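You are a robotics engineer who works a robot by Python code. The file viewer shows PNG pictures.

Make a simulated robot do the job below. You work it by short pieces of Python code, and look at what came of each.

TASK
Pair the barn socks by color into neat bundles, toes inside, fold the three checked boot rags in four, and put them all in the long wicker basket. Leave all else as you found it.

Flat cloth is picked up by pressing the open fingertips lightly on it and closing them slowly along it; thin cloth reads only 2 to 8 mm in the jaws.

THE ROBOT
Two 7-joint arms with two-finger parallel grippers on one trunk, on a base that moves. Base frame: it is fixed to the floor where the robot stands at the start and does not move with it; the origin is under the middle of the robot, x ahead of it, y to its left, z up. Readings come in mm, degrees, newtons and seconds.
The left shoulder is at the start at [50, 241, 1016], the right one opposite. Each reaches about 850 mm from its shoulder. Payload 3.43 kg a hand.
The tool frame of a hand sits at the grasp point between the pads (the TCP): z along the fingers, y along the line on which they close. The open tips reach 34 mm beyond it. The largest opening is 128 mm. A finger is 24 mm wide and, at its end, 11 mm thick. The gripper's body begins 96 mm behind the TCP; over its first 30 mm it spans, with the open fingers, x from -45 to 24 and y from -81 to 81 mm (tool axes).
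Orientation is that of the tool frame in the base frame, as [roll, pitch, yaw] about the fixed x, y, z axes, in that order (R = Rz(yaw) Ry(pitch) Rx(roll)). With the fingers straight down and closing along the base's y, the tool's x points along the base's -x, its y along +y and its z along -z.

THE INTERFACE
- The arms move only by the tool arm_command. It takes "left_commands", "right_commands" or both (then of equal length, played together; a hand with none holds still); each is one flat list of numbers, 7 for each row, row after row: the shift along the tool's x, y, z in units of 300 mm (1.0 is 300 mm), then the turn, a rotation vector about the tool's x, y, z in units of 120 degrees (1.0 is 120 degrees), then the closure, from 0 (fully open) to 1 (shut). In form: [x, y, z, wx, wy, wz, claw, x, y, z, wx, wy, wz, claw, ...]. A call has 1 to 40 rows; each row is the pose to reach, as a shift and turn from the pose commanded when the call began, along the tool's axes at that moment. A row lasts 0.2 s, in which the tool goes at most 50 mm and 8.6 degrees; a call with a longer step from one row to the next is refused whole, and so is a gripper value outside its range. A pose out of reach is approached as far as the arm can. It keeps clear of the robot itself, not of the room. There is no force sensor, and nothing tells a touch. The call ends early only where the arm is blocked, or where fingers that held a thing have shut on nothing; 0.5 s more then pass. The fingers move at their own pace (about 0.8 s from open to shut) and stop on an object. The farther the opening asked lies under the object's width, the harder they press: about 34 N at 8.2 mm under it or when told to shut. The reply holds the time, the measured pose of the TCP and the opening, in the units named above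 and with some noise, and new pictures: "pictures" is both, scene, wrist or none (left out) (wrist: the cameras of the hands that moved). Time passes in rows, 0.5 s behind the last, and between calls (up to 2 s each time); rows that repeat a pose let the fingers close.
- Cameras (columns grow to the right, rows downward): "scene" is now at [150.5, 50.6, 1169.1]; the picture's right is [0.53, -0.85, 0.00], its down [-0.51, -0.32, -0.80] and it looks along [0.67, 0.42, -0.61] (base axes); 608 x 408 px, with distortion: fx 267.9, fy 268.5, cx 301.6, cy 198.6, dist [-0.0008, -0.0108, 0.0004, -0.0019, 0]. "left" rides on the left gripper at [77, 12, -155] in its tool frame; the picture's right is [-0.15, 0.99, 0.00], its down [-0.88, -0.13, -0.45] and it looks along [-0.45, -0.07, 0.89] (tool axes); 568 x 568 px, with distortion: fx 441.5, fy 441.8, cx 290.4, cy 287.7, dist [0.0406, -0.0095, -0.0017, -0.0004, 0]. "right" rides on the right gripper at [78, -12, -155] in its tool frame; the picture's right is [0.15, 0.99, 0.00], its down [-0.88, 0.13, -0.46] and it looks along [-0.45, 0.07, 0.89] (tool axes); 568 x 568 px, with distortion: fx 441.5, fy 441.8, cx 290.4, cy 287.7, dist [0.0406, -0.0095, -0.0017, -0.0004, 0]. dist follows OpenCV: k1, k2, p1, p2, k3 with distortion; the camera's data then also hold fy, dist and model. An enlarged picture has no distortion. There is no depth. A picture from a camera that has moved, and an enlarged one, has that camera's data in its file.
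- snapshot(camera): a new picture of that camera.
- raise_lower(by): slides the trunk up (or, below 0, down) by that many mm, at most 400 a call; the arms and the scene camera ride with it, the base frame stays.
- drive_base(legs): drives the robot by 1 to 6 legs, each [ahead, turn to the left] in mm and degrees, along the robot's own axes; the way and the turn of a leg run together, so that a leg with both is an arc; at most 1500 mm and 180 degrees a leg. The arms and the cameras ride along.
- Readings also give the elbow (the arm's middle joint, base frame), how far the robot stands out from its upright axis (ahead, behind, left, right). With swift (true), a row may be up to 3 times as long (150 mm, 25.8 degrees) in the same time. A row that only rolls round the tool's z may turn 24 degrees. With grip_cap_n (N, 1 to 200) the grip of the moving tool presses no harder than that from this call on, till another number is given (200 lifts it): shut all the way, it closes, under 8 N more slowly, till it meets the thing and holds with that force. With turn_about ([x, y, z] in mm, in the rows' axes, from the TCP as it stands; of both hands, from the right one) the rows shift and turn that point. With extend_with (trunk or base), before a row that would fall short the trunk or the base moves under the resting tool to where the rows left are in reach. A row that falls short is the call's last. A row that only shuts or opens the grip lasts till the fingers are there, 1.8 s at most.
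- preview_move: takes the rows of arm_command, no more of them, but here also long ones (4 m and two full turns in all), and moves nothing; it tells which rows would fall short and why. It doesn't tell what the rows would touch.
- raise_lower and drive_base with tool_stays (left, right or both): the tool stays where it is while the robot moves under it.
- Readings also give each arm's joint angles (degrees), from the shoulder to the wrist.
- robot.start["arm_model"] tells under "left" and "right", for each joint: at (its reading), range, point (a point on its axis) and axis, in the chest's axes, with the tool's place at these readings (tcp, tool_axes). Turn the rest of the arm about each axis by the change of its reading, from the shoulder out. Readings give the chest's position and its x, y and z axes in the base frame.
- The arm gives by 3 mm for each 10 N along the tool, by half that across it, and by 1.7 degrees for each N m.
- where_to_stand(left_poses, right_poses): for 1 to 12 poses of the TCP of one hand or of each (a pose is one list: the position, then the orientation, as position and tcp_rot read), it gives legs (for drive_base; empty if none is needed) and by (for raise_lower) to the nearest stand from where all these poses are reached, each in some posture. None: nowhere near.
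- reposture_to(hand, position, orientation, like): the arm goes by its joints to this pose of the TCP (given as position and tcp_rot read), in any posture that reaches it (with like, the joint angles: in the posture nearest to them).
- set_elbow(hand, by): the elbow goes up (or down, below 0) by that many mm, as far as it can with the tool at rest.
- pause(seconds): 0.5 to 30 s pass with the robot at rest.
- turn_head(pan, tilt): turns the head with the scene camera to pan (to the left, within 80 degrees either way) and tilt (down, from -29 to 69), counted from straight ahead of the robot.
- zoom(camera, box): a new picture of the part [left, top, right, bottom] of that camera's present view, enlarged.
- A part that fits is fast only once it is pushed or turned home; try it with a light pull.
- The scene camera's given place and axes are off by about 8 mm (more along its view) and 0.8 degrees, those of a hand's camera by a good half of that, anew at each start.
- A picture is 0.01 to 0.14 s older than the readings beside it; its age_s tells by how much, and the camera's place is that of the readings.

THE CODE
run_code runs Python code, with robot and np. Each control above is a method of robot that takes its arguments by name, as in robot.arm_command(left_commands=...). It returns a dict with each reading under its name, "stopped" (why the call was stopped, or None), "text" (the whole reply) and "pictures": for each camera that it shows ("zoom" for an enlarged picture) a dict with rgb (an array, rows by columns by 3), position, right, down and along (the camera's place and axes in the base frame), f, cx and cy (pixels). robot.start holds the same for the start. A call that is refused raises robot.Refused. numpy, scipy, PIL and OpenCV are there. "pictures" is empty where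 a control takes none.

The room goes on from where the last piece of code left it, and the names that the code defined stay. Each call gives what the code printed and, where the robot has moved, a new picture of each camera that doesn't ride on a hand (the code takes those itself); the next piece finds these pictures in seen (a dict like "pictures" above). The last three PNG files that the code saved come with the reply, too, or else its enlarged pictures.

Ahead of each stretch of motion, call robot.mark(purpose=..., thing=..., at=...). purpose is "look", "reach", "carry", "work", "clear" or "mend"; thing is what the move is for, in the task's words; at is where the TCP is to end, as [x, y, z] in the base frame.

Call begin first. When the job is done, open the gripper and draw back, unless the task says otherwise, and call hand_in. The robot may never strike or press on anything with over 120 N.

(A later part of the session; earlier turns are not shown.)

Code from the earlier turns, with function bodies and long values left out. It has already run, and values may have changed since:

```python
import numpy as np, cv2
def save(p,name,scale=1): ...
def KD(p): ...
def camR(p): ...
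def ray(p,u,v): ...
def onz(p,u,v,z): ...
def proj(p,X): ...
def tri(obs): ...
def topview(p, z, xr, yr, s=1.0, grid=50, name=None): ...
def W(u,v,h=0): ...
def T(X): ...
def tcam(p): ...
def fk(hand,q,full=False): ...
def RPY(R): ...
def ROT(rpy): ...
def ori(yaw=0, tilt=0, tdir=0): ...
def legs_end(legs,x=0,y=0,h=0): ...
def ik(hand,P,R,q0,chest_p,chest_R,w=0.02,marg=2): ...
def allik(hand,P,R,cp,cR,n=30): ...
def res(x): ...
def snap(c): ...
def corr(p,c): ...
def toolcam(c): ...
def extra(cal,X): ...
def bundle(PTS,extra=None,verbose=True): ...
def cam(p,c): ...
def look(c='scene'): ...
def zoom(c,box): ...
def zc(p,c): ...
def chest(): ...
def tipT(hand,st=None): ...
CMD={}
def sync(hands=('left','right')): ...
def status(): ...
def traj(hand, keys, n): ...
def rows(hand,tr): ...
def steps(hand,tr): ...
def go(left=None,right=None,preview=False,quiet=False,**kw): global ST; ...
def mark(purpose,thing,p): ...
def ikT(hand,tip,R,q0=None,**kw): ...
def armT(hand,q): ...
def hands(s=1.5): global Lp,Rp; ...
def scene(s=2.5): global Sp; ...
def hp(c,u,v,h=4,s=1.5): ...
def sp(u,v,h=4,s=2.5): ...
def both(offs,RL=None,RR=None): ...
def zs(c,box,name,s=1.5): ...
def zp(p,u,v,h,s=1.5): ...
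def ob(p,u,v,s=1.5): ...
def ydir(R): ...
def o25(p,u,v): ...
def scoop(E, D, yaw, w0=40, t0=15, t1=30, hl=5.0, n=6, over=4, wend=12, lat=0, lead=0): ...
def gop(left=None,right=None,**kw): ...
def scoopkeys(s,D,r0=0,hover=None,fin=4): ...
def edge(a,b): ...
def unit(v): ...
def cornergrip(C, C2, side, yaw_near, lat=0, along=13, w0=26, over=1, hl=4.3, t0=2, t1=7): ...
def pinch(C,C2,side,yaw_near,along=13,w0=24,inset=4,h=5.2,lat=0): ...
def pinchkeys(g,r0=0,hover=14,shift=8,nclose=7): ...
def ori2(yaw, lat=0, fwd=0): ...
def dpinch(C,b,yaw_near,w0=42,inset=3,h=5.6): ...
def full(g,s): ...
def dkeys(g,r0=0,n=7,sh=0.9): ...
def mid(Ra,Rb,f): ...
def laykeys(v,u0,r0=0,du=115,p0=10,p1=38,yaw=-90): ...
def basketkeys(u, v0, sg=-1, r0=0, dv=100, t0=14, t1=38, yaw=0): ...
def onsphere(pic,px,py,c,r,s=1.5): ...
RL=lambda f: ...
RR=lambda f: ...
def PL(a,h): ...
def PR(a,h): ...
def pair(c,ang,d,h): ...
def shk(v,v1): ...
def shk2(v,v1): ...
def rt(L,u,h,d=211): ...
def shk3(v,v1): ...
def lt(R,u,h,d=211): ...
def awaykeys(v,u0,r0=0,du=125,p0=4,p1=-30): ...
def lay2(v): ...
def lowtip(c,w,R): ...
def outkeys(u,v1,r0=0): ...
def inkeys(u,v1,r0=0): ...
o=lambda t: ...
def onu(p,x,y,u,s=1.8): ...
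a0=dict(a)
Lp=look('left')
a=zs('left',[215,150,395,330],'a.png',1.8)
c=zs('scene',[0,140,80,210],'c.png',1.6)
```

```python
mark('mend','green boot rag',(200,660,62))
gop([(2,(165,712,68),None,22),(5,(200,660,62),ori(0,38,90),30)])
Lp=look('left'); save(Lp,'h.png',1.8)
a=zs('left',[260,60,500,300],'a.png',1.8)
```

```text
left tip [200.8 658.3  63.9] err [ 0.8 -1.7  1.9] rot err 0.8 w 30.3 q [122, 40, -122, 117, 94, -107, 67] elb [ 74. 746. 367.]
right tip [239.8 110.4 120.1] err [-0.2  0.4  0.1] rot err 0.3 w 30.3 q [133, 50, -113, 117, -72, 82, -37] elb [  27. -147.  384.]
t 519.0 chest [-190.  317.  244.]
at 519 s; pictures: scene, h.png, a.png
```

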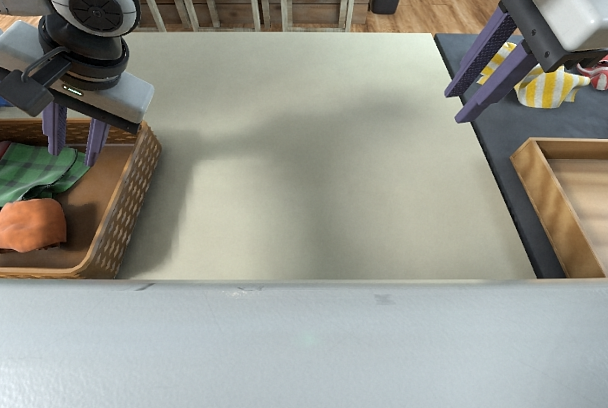

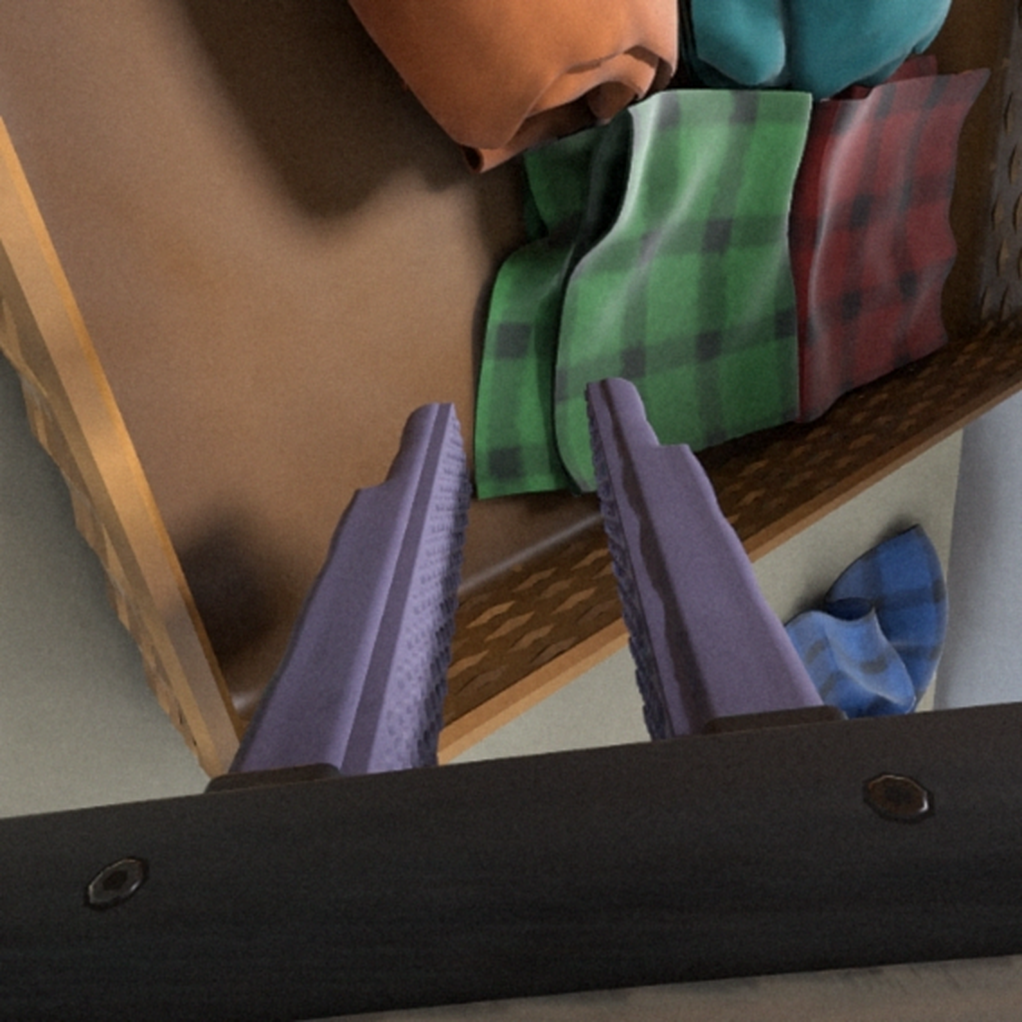

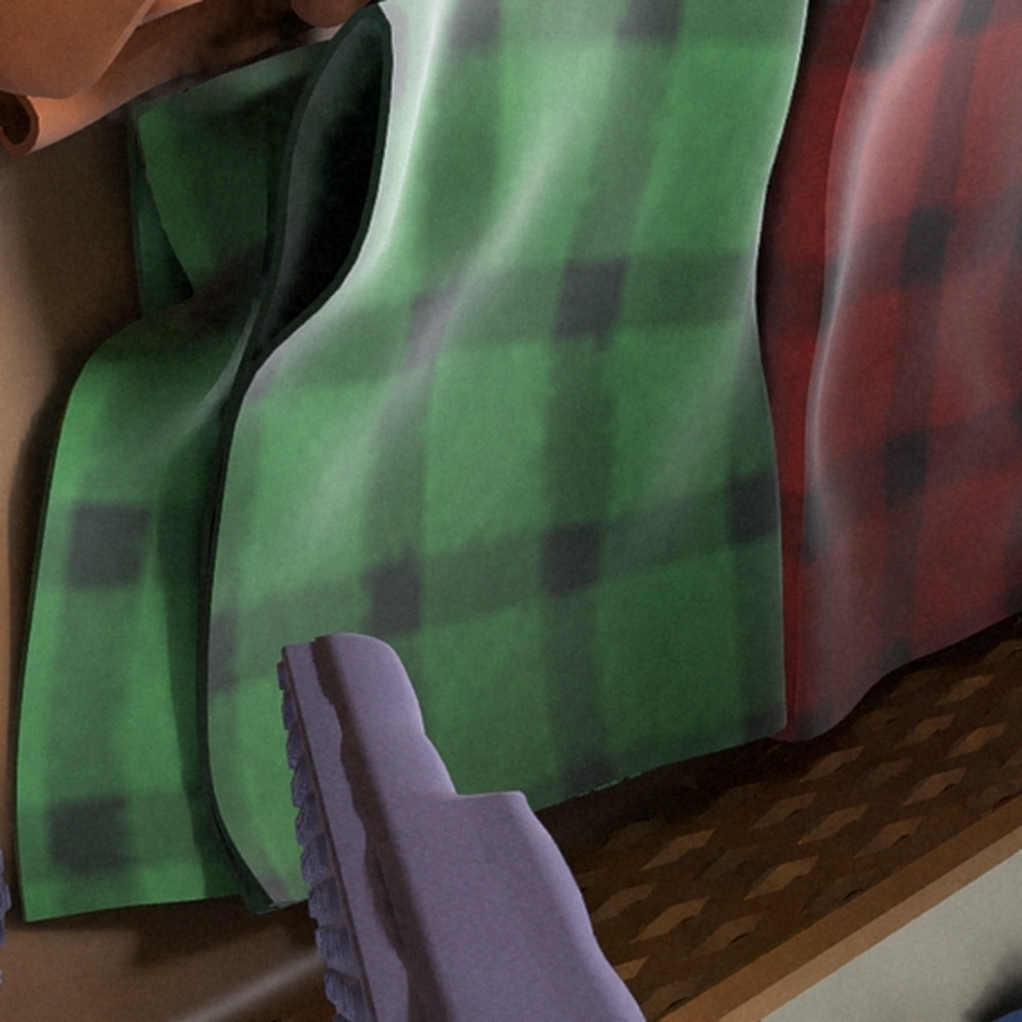

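```python
print([np.round(zp(a,x,y,h,1.8),1) for x,y,h in [(27,921,14),(20,700,14),(45,520,15),(90,360,20),(235,895,14),(200,700,20),(215,520,22),(110,545,15),(90,830,14)]])
Lold=a
mark('mend','green boot rag',(203,690,60))
gop([(4,(202,672,70),mid(ori(0,38,90),ori(84),.35),40),(11,(203,690,60),ori(84),48)])
Lp=look('left'); save(Lp,'h.png',1.8)
a=zs('left',[190,150,390,350],'a.png',1.8)
```

```text
[array([236.9, 673.4,  14. ]), array([207.6, 678.5,  14. ]), array([186.4, 686.1,  15. ]), array([168.3, 692.8,  20. ]), array([247.2, 708.8,  14. ]), array([214.4, 702.5,  20. ]), array([191.2, 707.2,  22. ]), array([192. , 695.3,  15. ]), array([228.3, 685.8,  14. ])]
left tip [203.8 688.1  62.4] err [ 0.8 -1.9  2.4] rot err 0.6 w 48.5 q [128, 72, -119, 111, 104, -94, 121] elb [-48. 848. 308.]
right tip [239.8 110.3 119.9] err [-0.2  0.3 -0.1] rot err 0.2 w 30.3 q [133, 50, -113, 117, -72, 82, -37] elb [  27. -147.  384.]
t 522.0 chest [-190.  316.  244.]
at 522 s; pictures: scene, h.png, a.png
```

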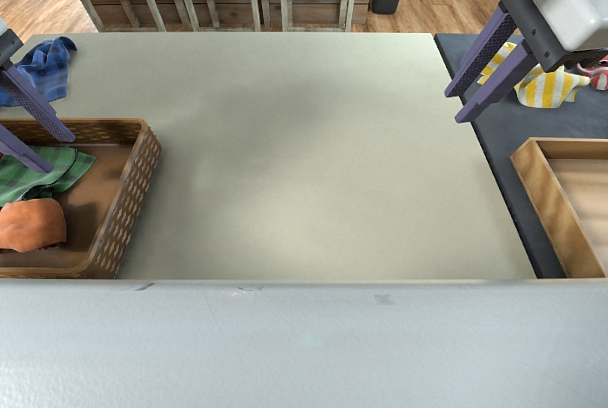

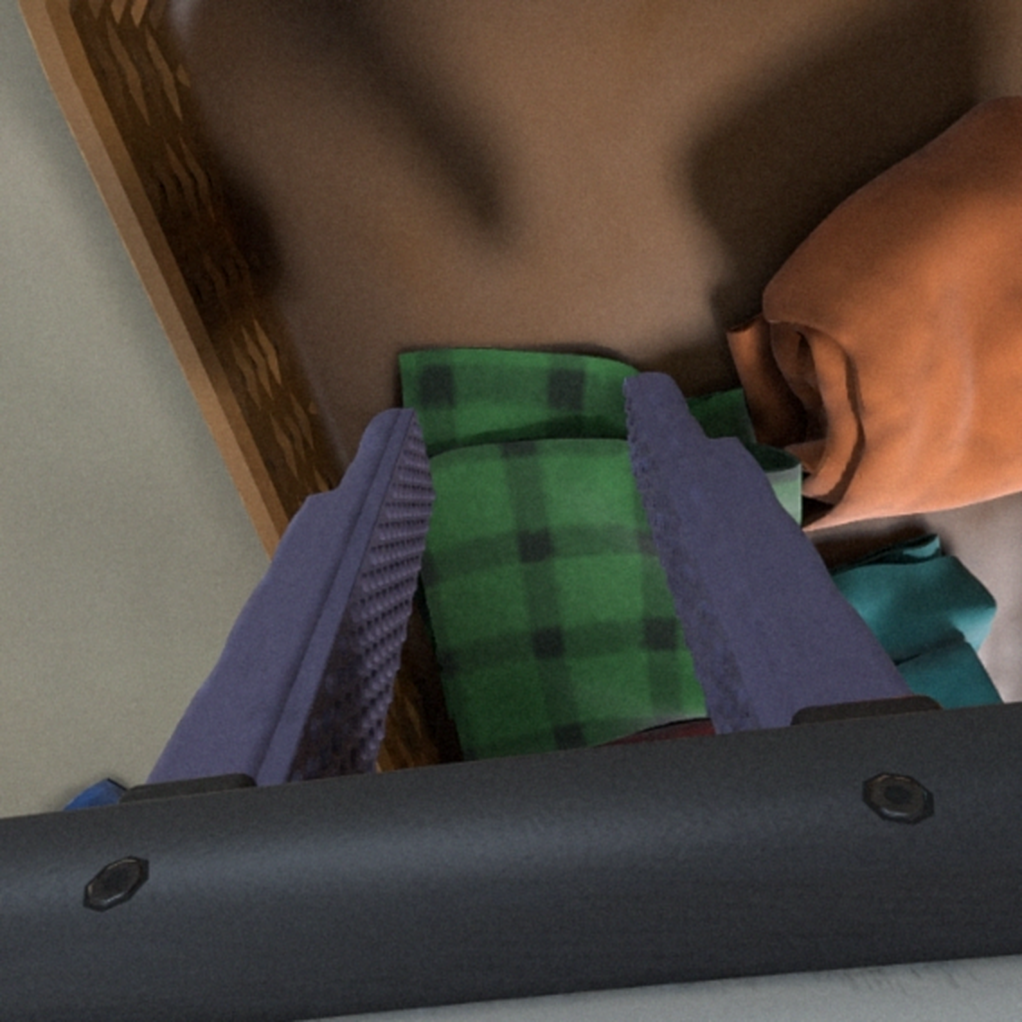

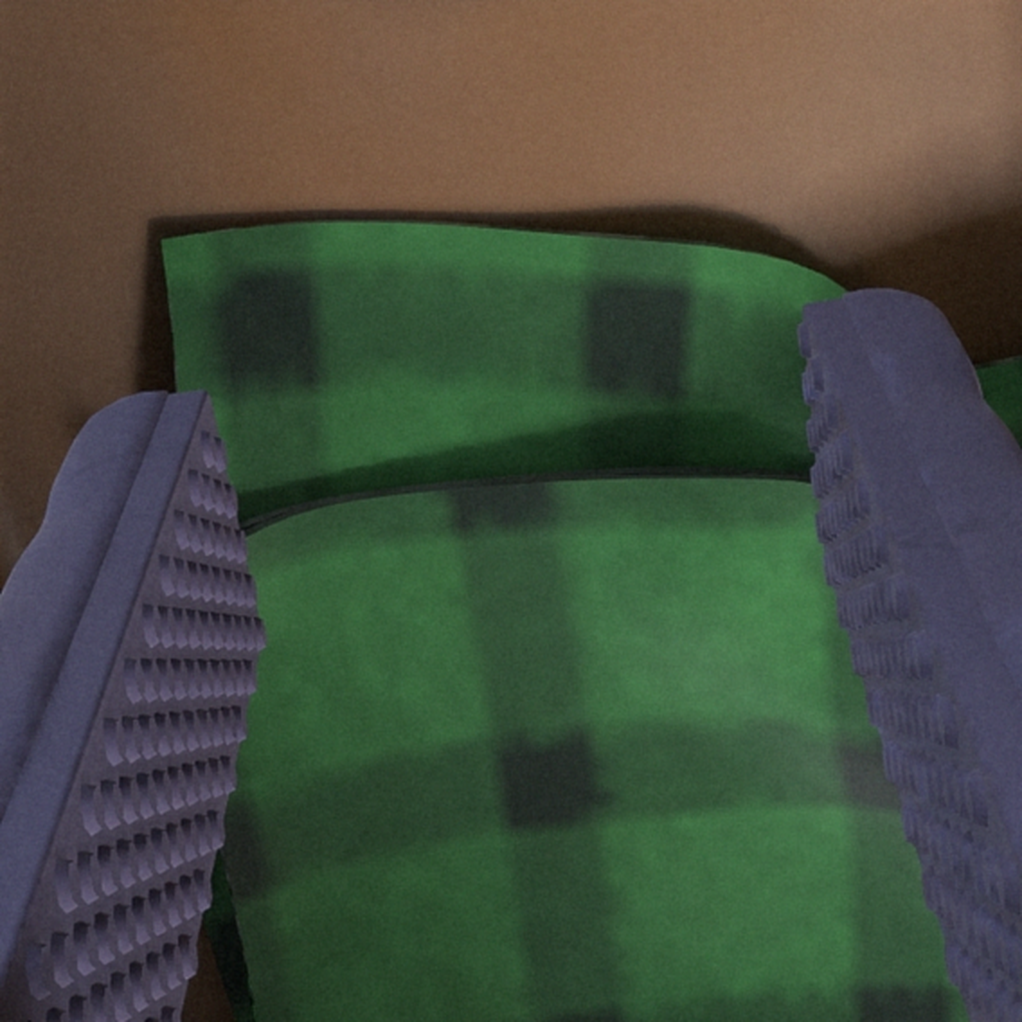

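```python
for n,(p,q) in dict(B=((162,240),(27,921)),k1=((268,328),(90,832)),k2=((638,340),(110,545)),top=((500,505),(222,650)),x=((548,780),(392,597))).items(): print(n,tri([ob(a,*p,1.8),ob(Lold,*q,1.8)]))
print([np.round(zp(a,x,y,h,1.8),1) for x,y,h in [(162,240,15),(400,222,15),(640,238,16),(800,265,19),(250,525,22),(500,480,20),(800,475,24)]])
```

```text
B (array([237.6, 673.1,  13.8]), [0.8, 0.8])
k1 (array([229.3, 684.7,  14.3]), [1.2, 1.2])
k2 (array([192.6, 694.8,  14.9]), [0.8, 0.8])
top (array([210.5, 708.2,  17.9]), [1.1, 1.1])
x (array([213.8, 743.7,  14.6]), [1.0, 1.0])
[array([237.9, 672.3,  15. ]), array([214. , 676.3,  15. ]), array([190.8, 683.5,  16. ]), array([175.8, 689.2,  19. ]), array([236.8, 701.7,  22. ]), array([210.5, 703.9,  20. ]), array([180.1, 709.3,  24. ])]
at 522 s; pictures: none, as the robot has not moved
```

```python
gop([(3,(203.3,692.5,24),ori(75),44),(5,(203.3,692.5,9.3),None,44),(6,None,None,44),(12,None,None,13),(14,None,None,6),(15,None,None,6)])
a=zs('left',[190,130,390,330],'a.png',1.8)
c=zs('scene',[10,130,110,205],'c.png',1.6)
```

```text
STOPPED stopped in row 13 (left hand): the held thing left the tool; the commanded pose is now the measured one
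left tip [204.2 690.7  13.9] err [ 0.9 -1.8  4.6] rot err 0.6 w 8.8 q [122, 73, -120, 112, 99, -88, 112] elb [-48. 851. 292.]
right tip [239.7 110.2 120. ] err [-0.3  0.2  0. ] rot err 0.2 w 30.3 q [133, 50, -113, 117, -72, 82, -37] elb [  27. -147.  384.]
t 526.0 chest [-190.  316.  244.]
t: 526.0
left_position: [518.7, 683.5, 821.9]
left_tcp_rot: [179.7, 0.3, -90.4]
left_width: 8.8
left_joint angles: [122.3, 73.2, -119.8, 112.4, 98.6, -88.2, 111.6]
left_elbow: [235.0, 777.0, 1066.0]
right_position: [688.5, 127.8, 927.3]
right_tcp_rot: [168.1, 1.9, 114.1]
right_width: 30.3
right_joint angles: [132.8, 49.6, -113.0, 117.2, -72.0, 82.3, -37.4]
right_elbow: [552.0, -172.0, 1158.0]
left joints allow a turn about the tool's z of: [280.0, -60.0]
trunk travel left (down, up): [-189.0, 212.0]
robot x, y, heading: [230.5, 222.3, 14.5]
stands out: [470.0, 280.0, 600.0, 530.0]
chest positi
at 526 s; pictures: scene, a.png, c.png
```

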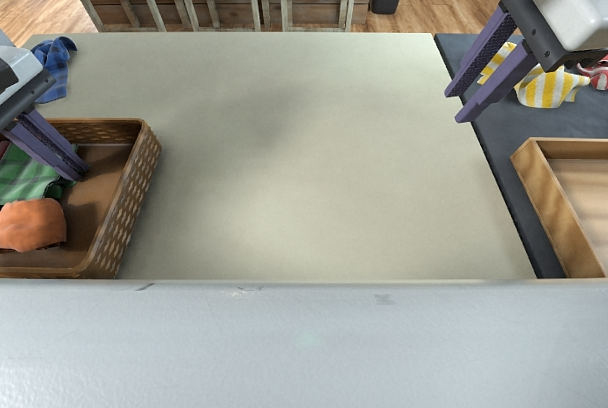

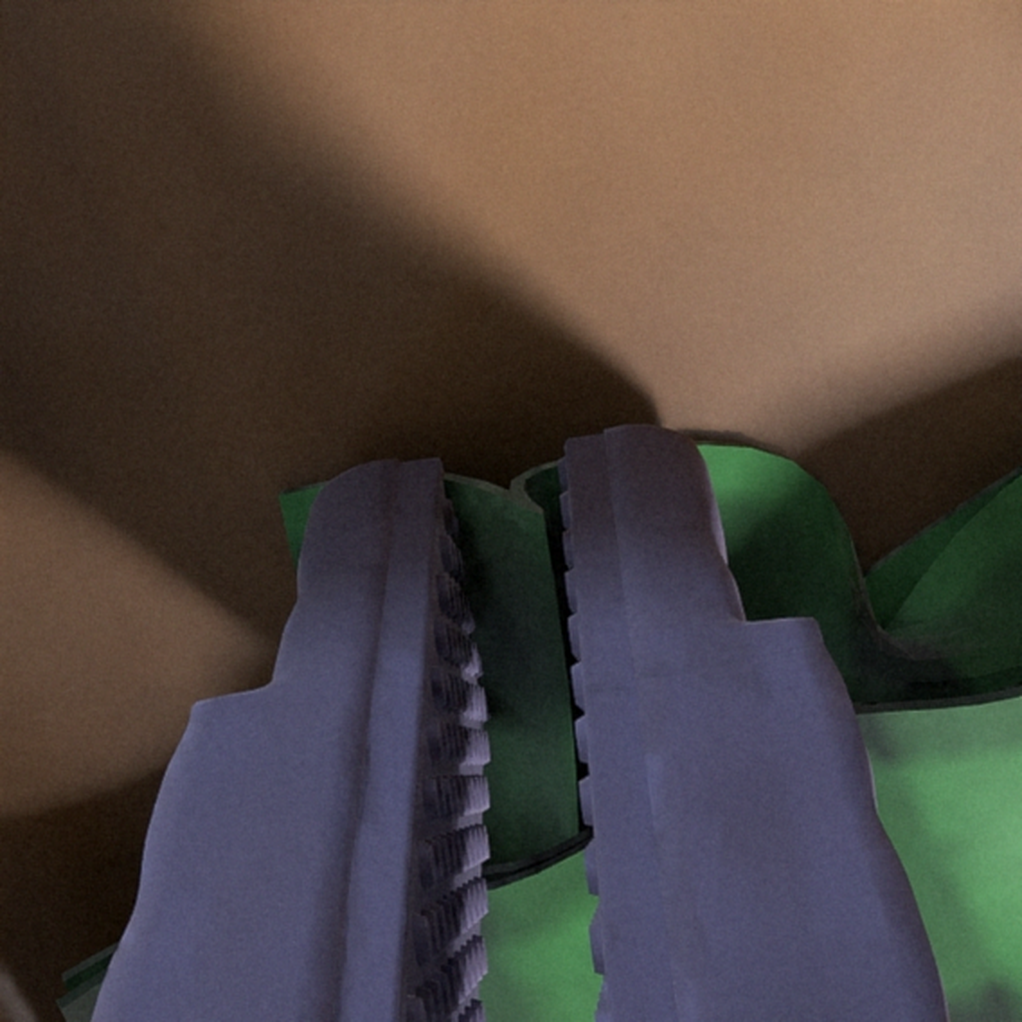

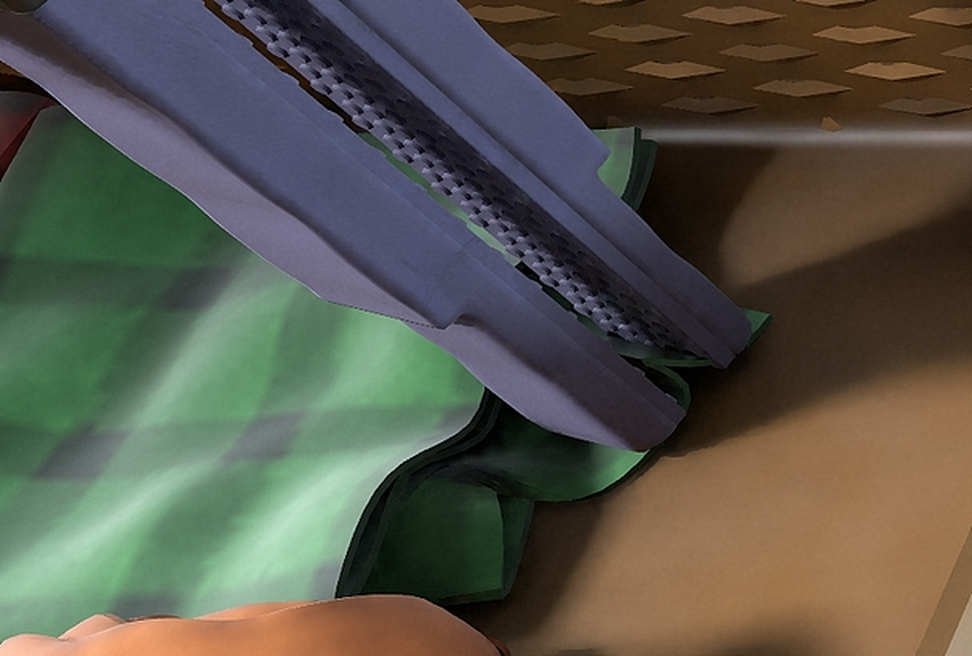

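```python
try: sync('left')
except Exception as e: print(e); sync()
print(CMD['left'][0],CMD['left'][2])
```

```text
'l_position'
[204.19 690.69  13.9 ] 6.0
at 526 s; pictures: none, as the robot has not moved
```

```python
gop([(1,(204.2,690.7,12),None,4.5),(2,None,None,4.5),(4,(210,694,30),None,4.5),(8,(224,712,66),None,4.5)])
Lp=look('left'); save(Lp,'h.png',1.8)
c=zs('scene',[5,115,115,205],'c.png',1.8)
```

```text
left tip [223.7 712.1  65.6] err [-0.3  0.1 -0.4] rot err 0.1 w 4.3 q [125, 71, -116, 104, 102, -95, 106] elb [-42. 846. 305.]
right tip [239.9 110.3 120.2] err [0.2 0.1 0.1] rot err 0.1 w 30.3 q [133, 50, -113, 117, -72, 82, -37] elb [  27. -147.  384.]
t 527.9 chest [-190.  316.  244.]
at 528 s; pictures: scene, h.png, c.png
```

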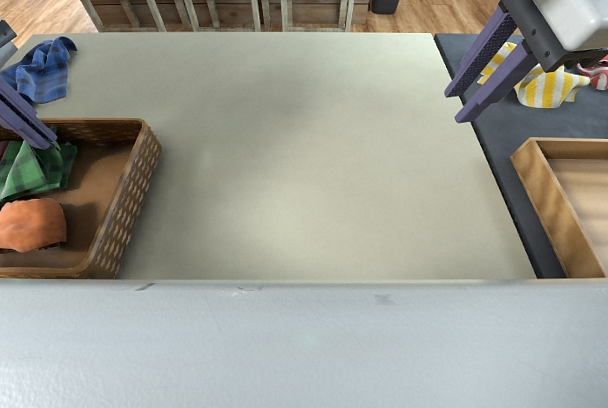

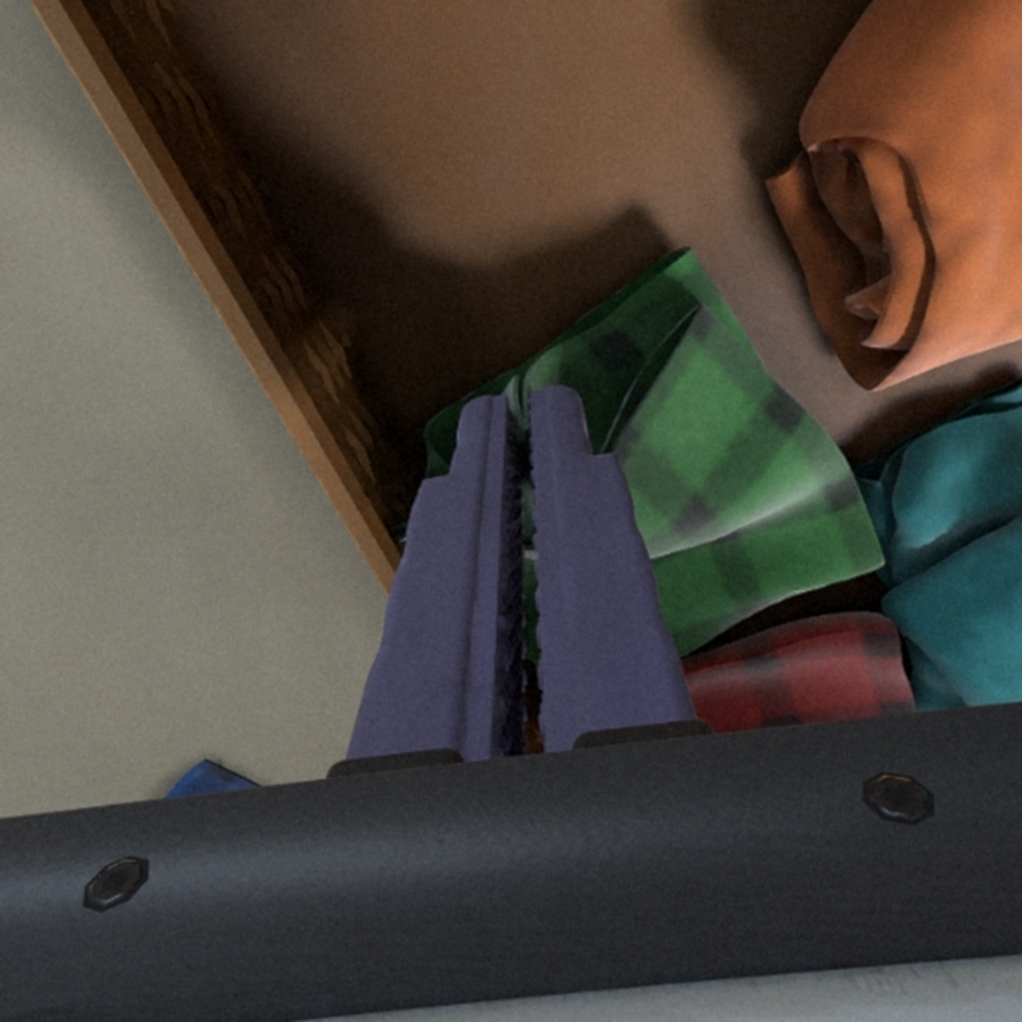

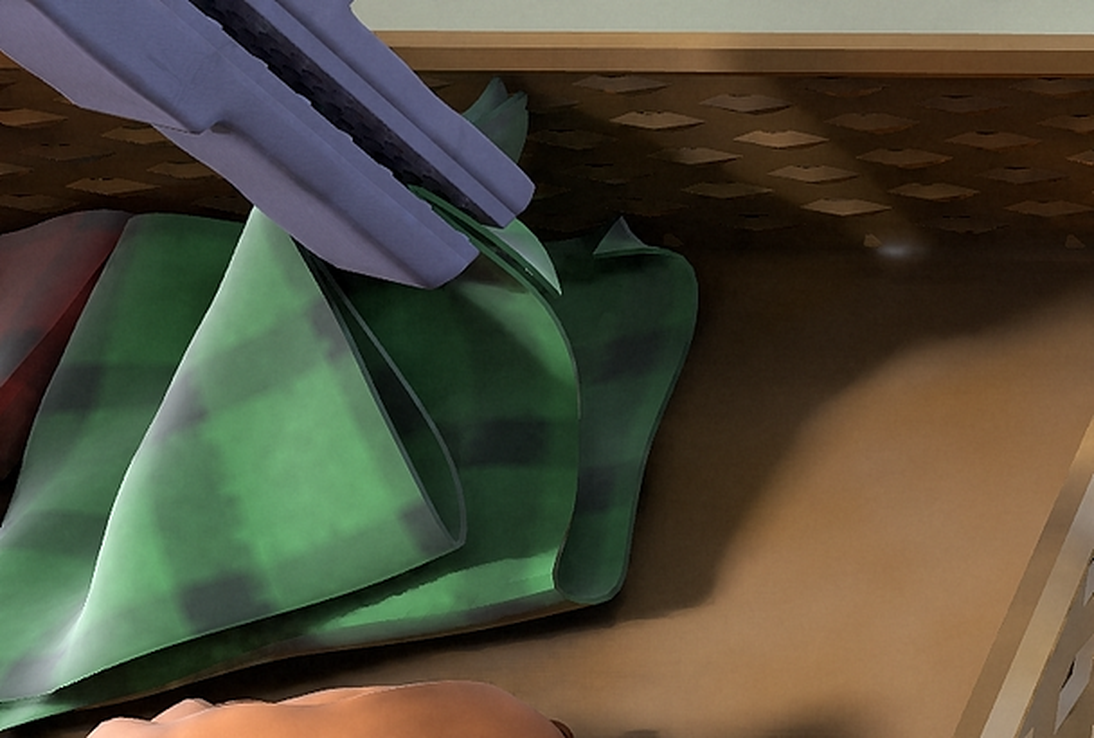

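```python
print(tri([ob(Lp,692,249,1.8),ob(c,590,603,1.8)]),tri([ob(Lp,700,305,1.8),ob(c,462,545,1.8)]))
print('D ply edge',[np.round(zp(c,x,y,8,1.8),1) for x,y in [(622,585),(640,470),(690,340),(695,275)]], 'left',[np.round(zp(Lp,x,y,14,1.8),1) for x,y in [(560,345),(470,398),(425,432)]])
print('crest near',np.round(zp(Lp,884,568,22,1.8)),'sock',np.round(zp(Lp,768,180,20,1.8)),np.round(zp(Lp,873,388,40,1.8)))
b=zs('scene',[55,125,85,150],'b.png',1.5)
```

```text
(array([170. , 695.5,  16.3]), [1.9, 1.9]) (array([173.3, 707.1,  32.4]), [0.5, 0.5])
D ply edge [array([180.6, 698.2,   8. ]), array([208.8, 707.3,   8. ]), array([243.1, 712. ,   8. ]), array([261.2, 718.8,   8. ])] left [array([211.5, 707.8,  14. ]), array([242.4, 712.1,  14. ]), array([259.7, 716.6,  14. ])]
crest near [142. 815.  22.] sock [146. 688.  20.] [138. 744.  40.]
at 528 s; pictures: b.png
```

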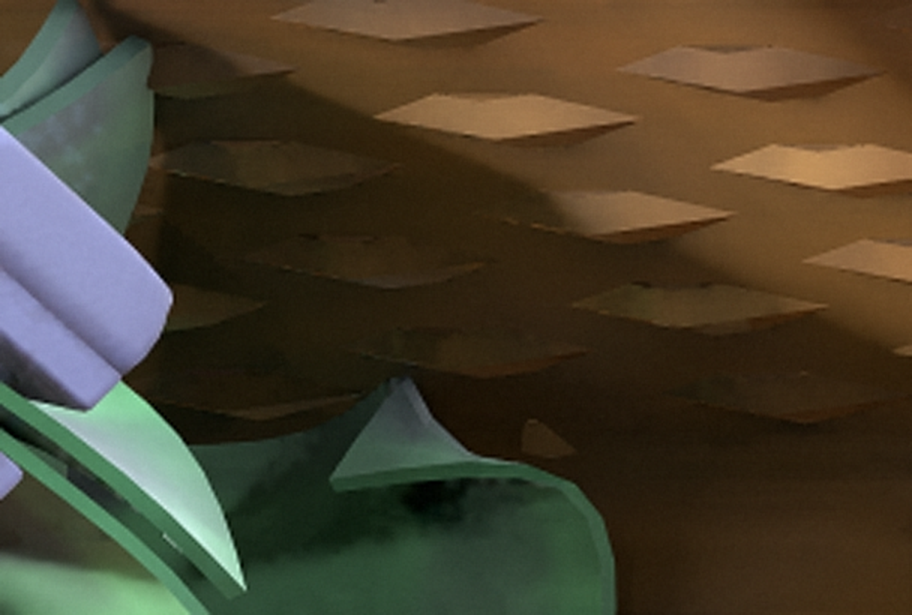

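```python
gop([(3,(226,715,28),None,4.5),(5,(226,715,14.3),None,4.5),(6,None,None,4.5),(11,(200,712,14.3),ori(82),4.5),(12,None,None,4.5),(16,(190,716,58),None,4.5)])
Lp=look('left'); save(Lp,'h.png',1.8)
c=zs('scene',[0,120,105,210],'c.png',1.8)
```

```text
left tip [189.8 716.3  57.5] err [-0.2  0.3 -0.5] rot err 0.2 w 4.2 q [127, 78, -116, 112, 100, -97, 114] elb [-73. 858. 286.]
right tip [239.9 110.2 120.2] err [ 0.2 -0.   0.1] rot err 0.1 w 30.3 q [133, 50, -113, 117, -72, 82, -37] elb [  27. -147.  384.]
t 531.4 chest [-190.  316.  244.]
at 532 s; pictures: scene, h.png, c.png
```

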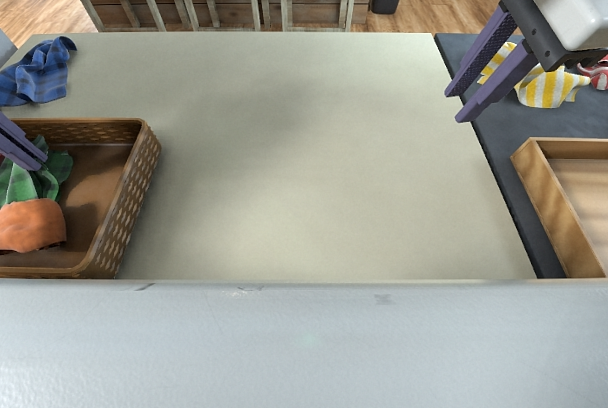

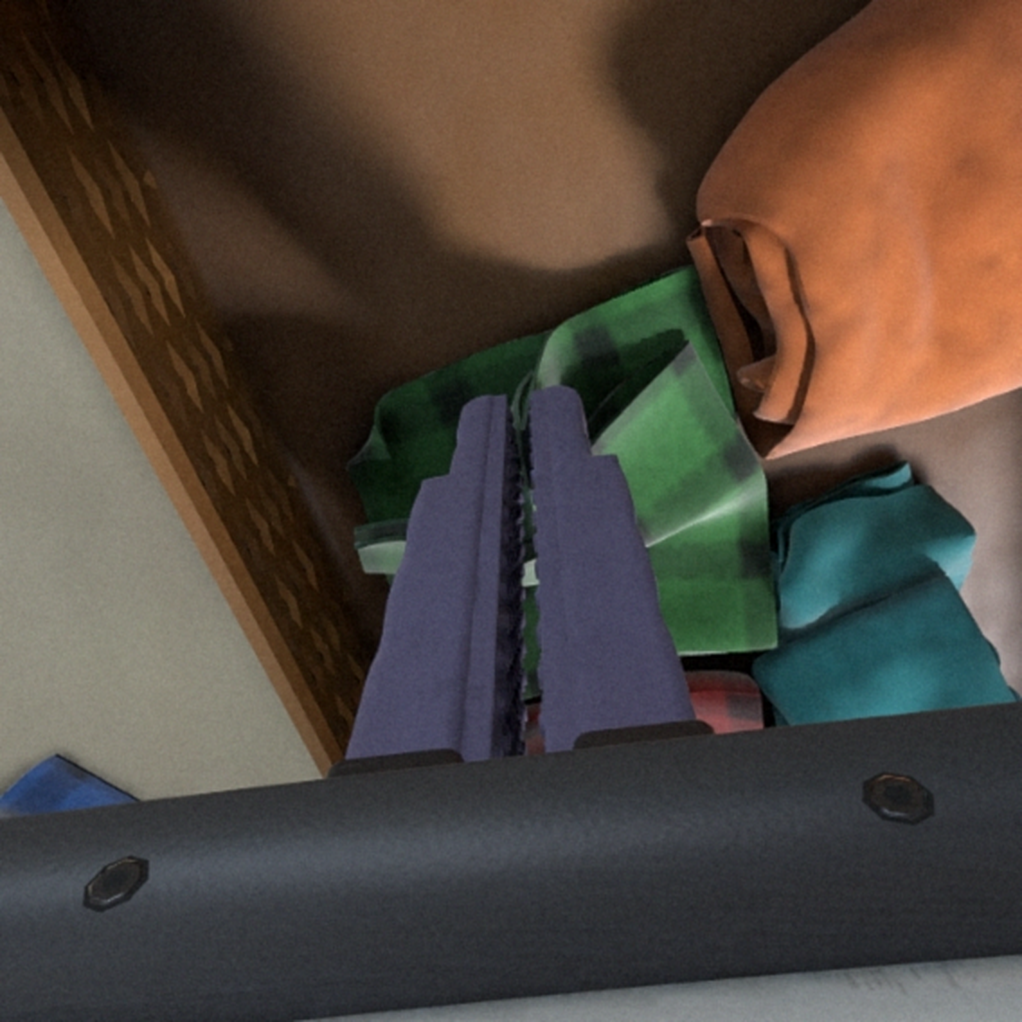

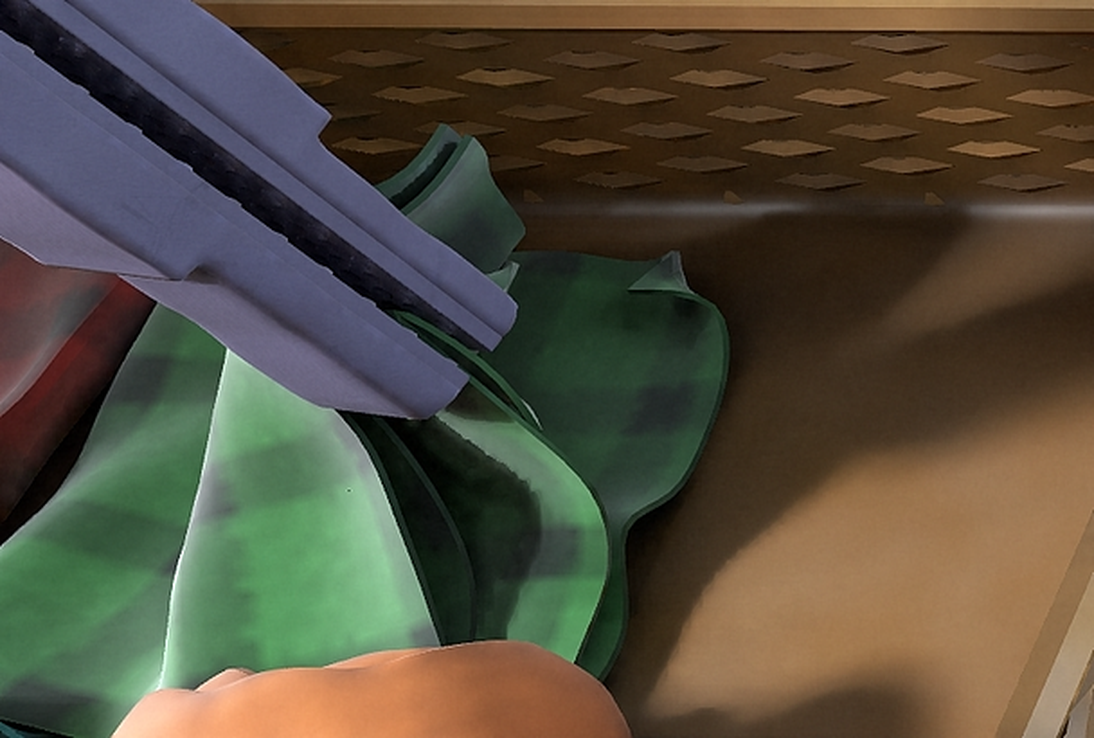

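```python
a=zs('left',[175,205,265,335],'a.png',1.5)
b=zs('scene',[40,128,85,178],'b.png',1.5)
```

```text
at 532 s; pictures: a.png, b.png
```

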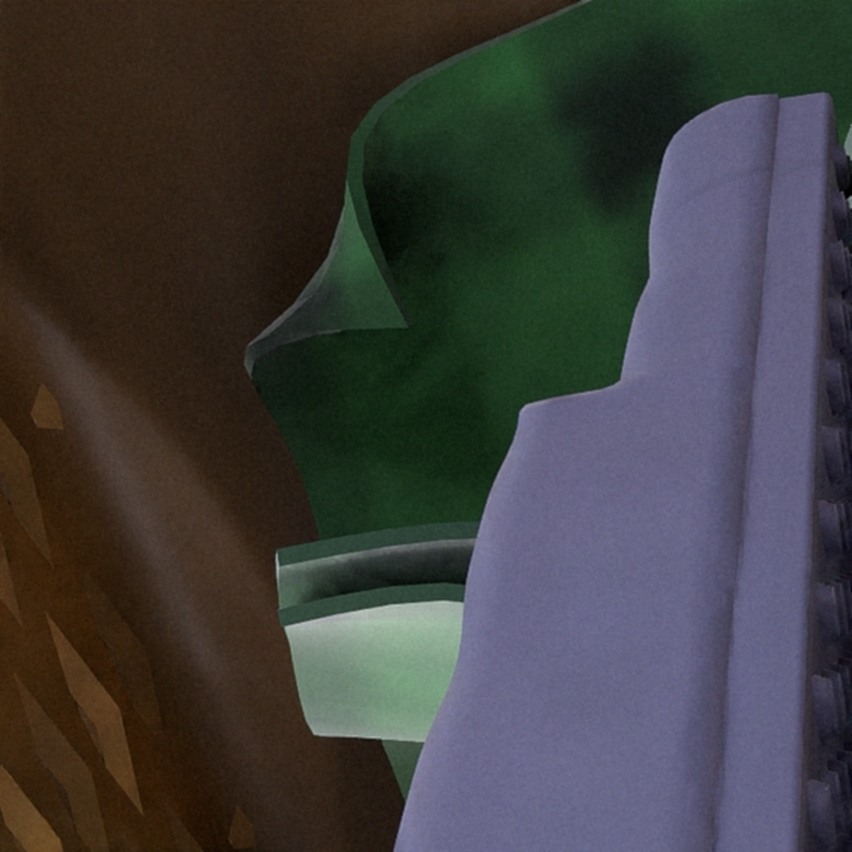

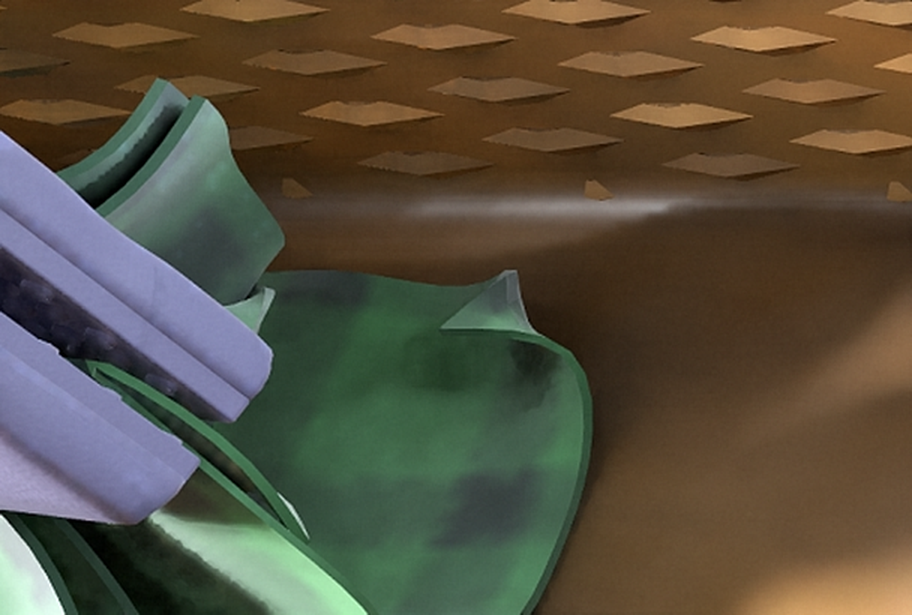

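```python
for n,(p,q) in dict(tip=((408,326),(440,329)),crfar=((247,355),(515,270)),crend=((355,140),(578,362)),chk=((630,115),(490,510)),A=((277,550),(200,97)),C=((285,627),(160,80))).items(): print(n,tri([ob(a,*p,1.5),ob(b,*q,1.5)]))
```

```text
tip (array([234.5, 724.8,  20.5]), [0.5, 0.5])
crfar (array([249.8, 725.5,  15.1]), [0.5, 0.5])
crend (array([234.8, 711.1,  13.4]), [0.3, 0.3])
chk (array([213.4, 717. ,   8.3]), [0.1, 0.1])
A (array([236.1, 722.3,  63.5]), [0.5, 0.5])
C (array([237.5, 727.2,  64.8]), [0.8, 0.8])
at 532 s; pictures: none, as the robot has not moved
```

```python
gop([(3,(204,718,36),None,4.5),(5,(213,714,23),None,4.5),(8,(213,696,17),ori(86),4.5),(9,None,None,4.5)])
Lp=look('left'); save(Lp,'h.png',1.8)
c=zs('scene',[0,120,105,210],'c.png',1.8)
```

```text
left tip [213.2 696.4  16.2] err [ 0.2  0.4 -0.8] rot err 0.5 w 4.2 q [122, 72, -119, 110, 99, -88, 121] elb [-44. 849. 294.]
right tip [239.8 110.3 119.8] err [ 0.1  0.1 -0.2] rot err 0.1 w 30.3 q [133, 50, -113, 117, -72, 82, -37] elb [  27. -147.  385.]
t 533.4 chest [-190.  316.  244.]
at 534 s; pictures: scene, h.png, c.png
```

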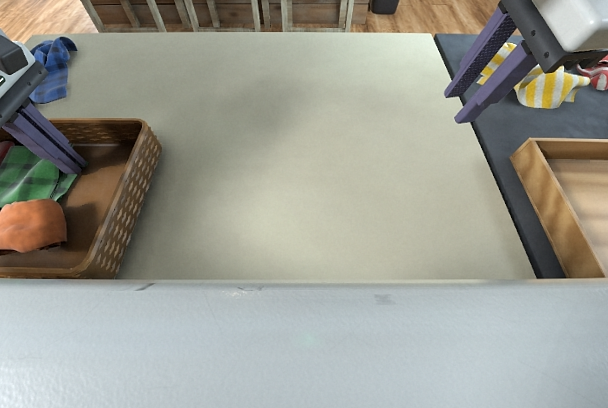

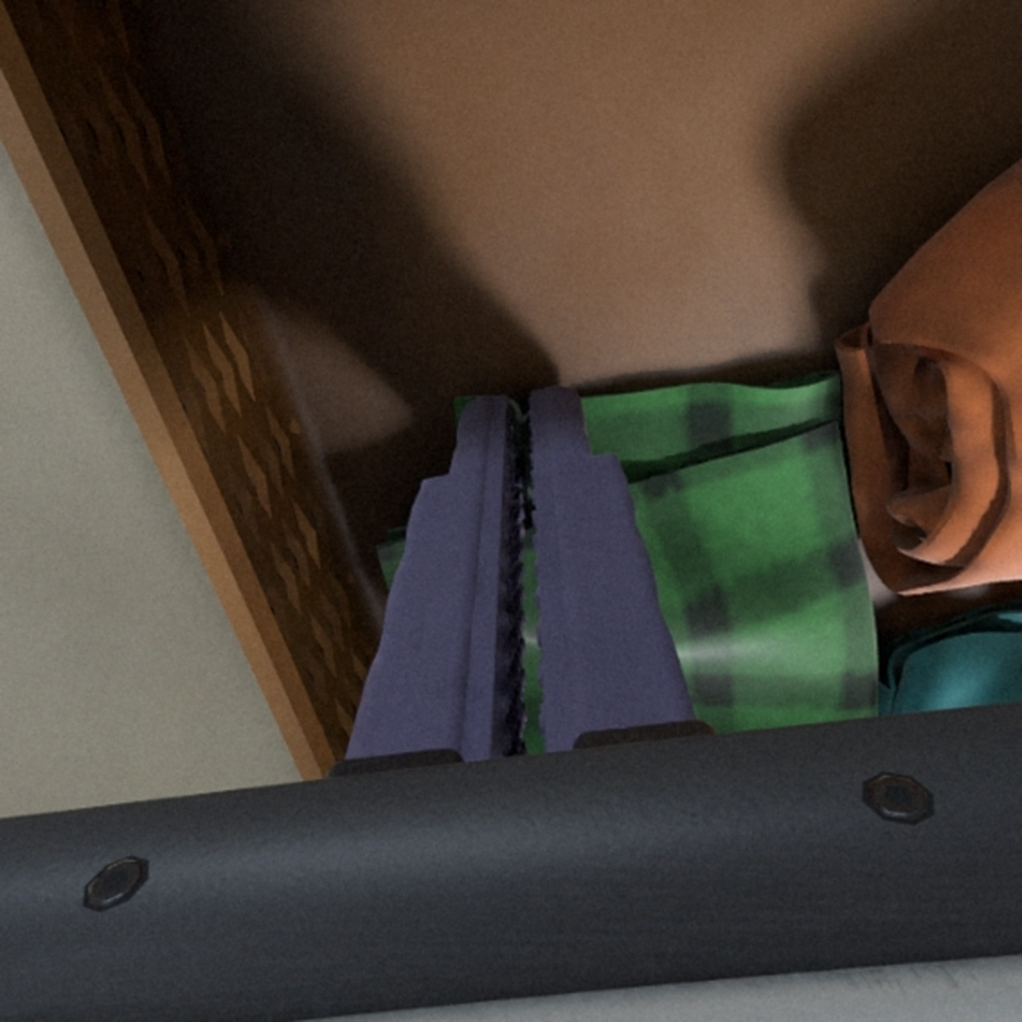

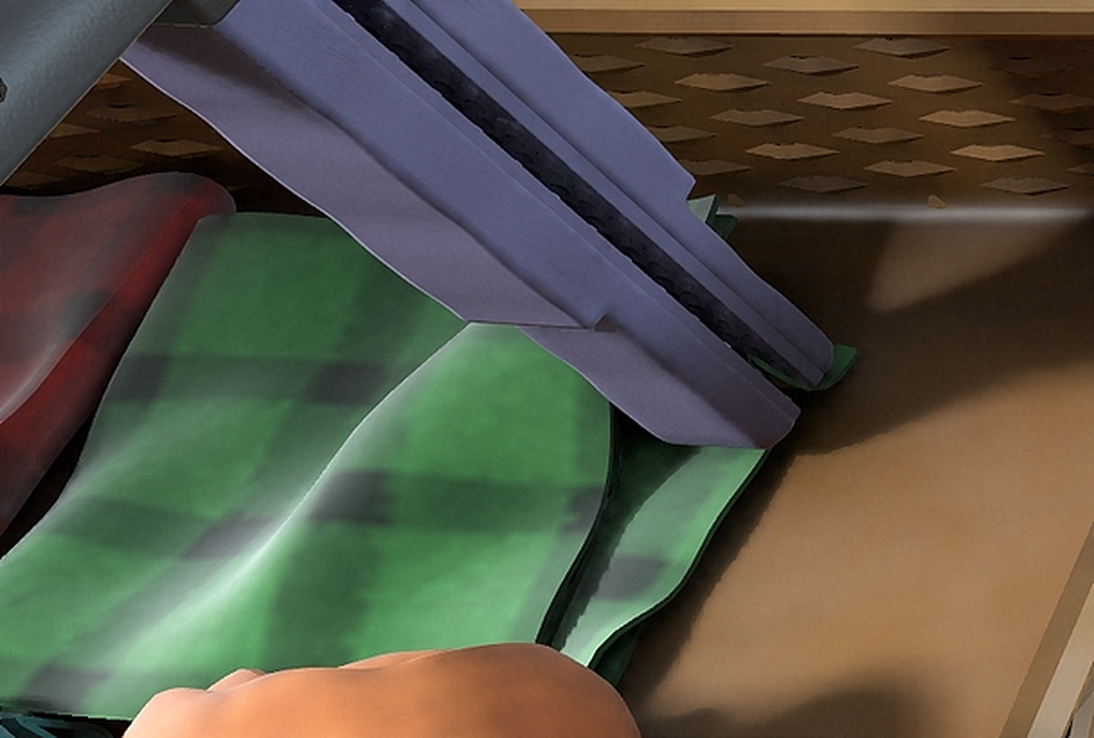

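```python
gop([(1,(213,696,12.6),None,4.5),(2,(216,696,12.6),None,11),(7,(228,695,12.6),None,35),(8,None,None,35),(11,(222,690,75),None,50)])
Lp=look('left'); save(Lp,'h.png',1.8)
c=zs('scene',[0,120,105,210],'c.png',1.8)
```

```text
left tip [221.8 690.5  73.9] err [-0.2  0.5 -1.1] rot err 0.2 w 49.8 q [128, 69, -117, 106, 105, -95, 120] elb [-36. 841. 314.]
right tip [239.9 110.4 120.1] err [0.1 0.2 0.1] rot err 0.0 w 30.3 q [133, 50, -113, 117, -72, 82, -37] elb [  27. -147.  384.]
t 536.3 chest [-190.  316.  243.]
at 536 s; pictures: scene, h.png, c.png
```

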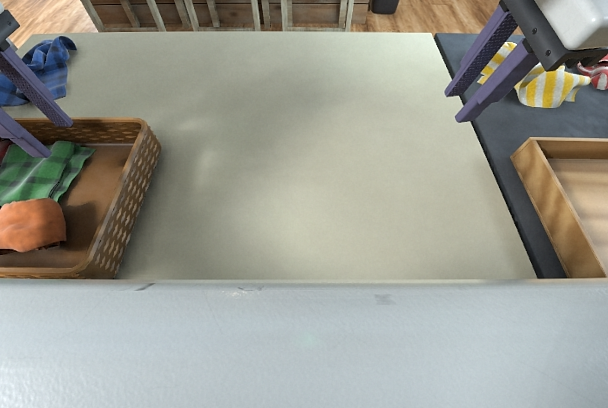

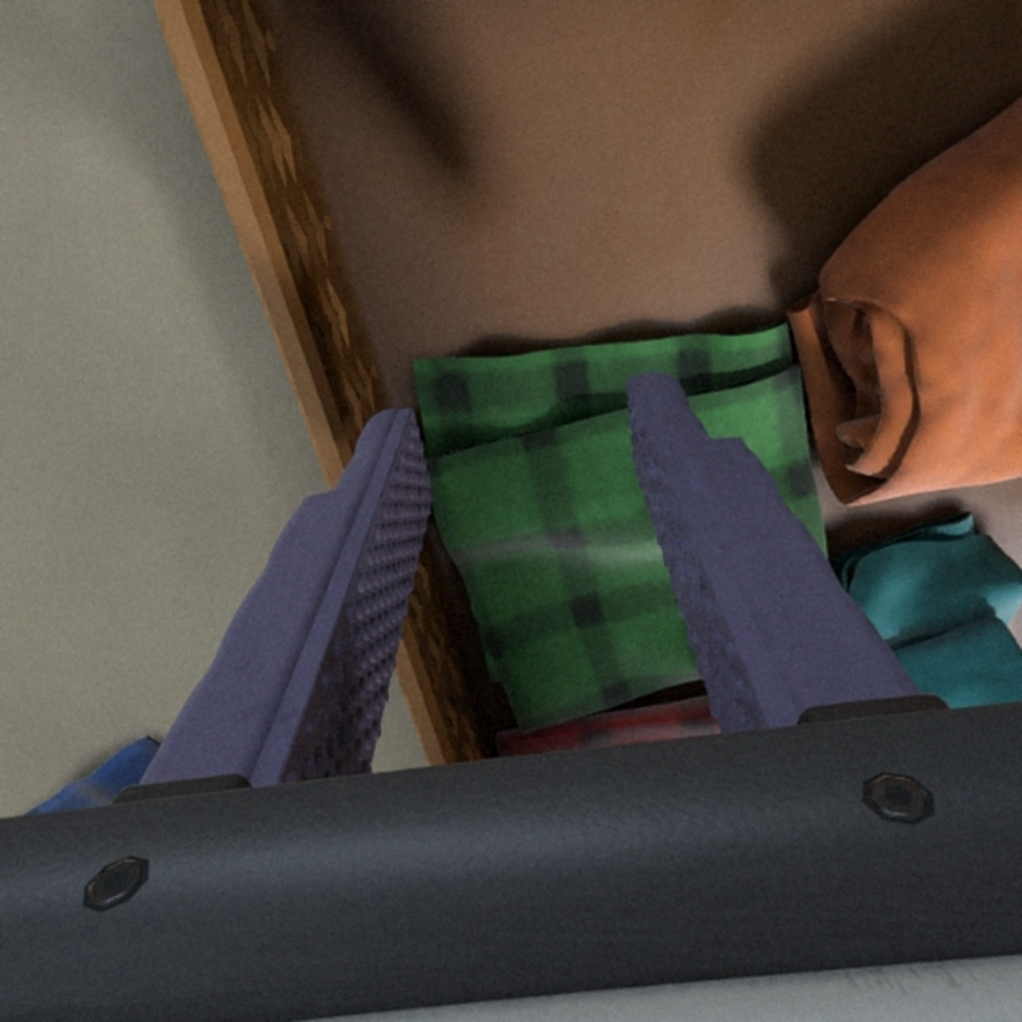

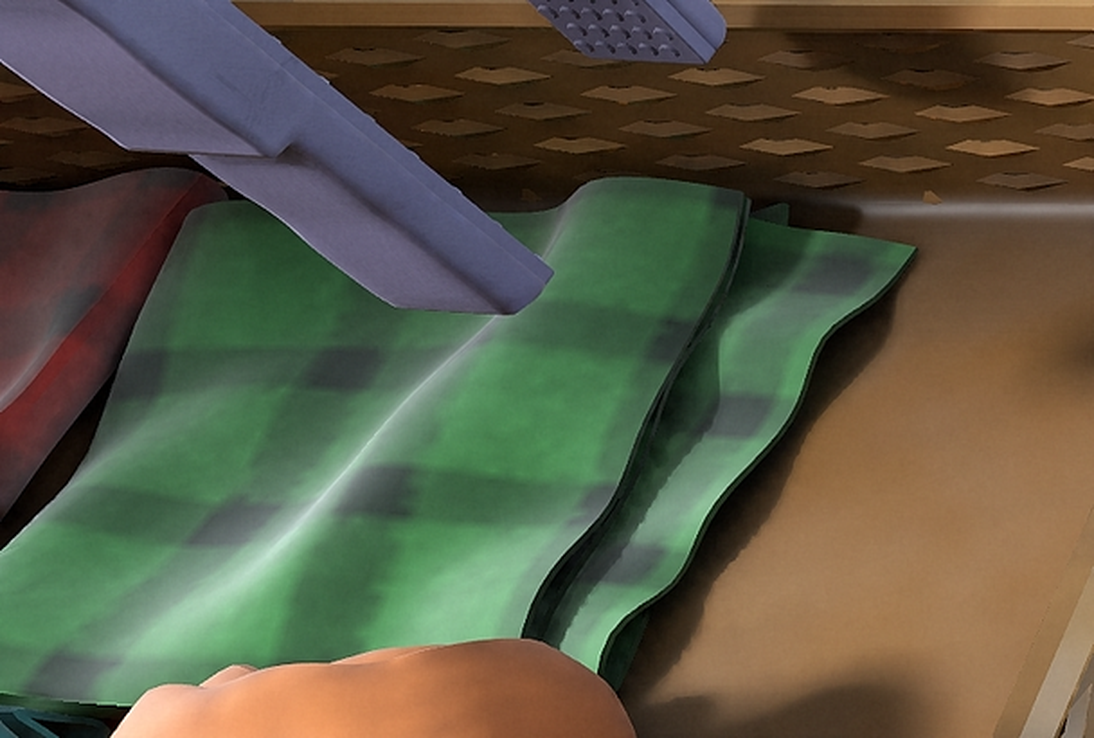

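```python
b=zs('scene',[60,134,100,160],'b.png',1.5)
for n,(p,q) in dict(B=((415,360),(916,247)),C=((428,460),(745,192)),x1=((583,610),(345,368)),crest=((520,730),(190,208))).items(): print(n,tri([ob(Lp,*p,1.8),ob(c,*q,1.8)]))
a=zs('left',[220,180,420,420],'a.png',1.5)
```

```text
B (array([256.5, 682.1,   8.1]), [0.7, 0.7])
C (array([258.5, 709.6,  22.9]), [1.0, 1.0])
x1 (array([220.9, 783.5,  11.6]), [0.1, 0.1])
crest (array([252.9, 822.1,  24.4]), [0.2, 0.2])
at 536 s; pictures: b.png, a.png
```

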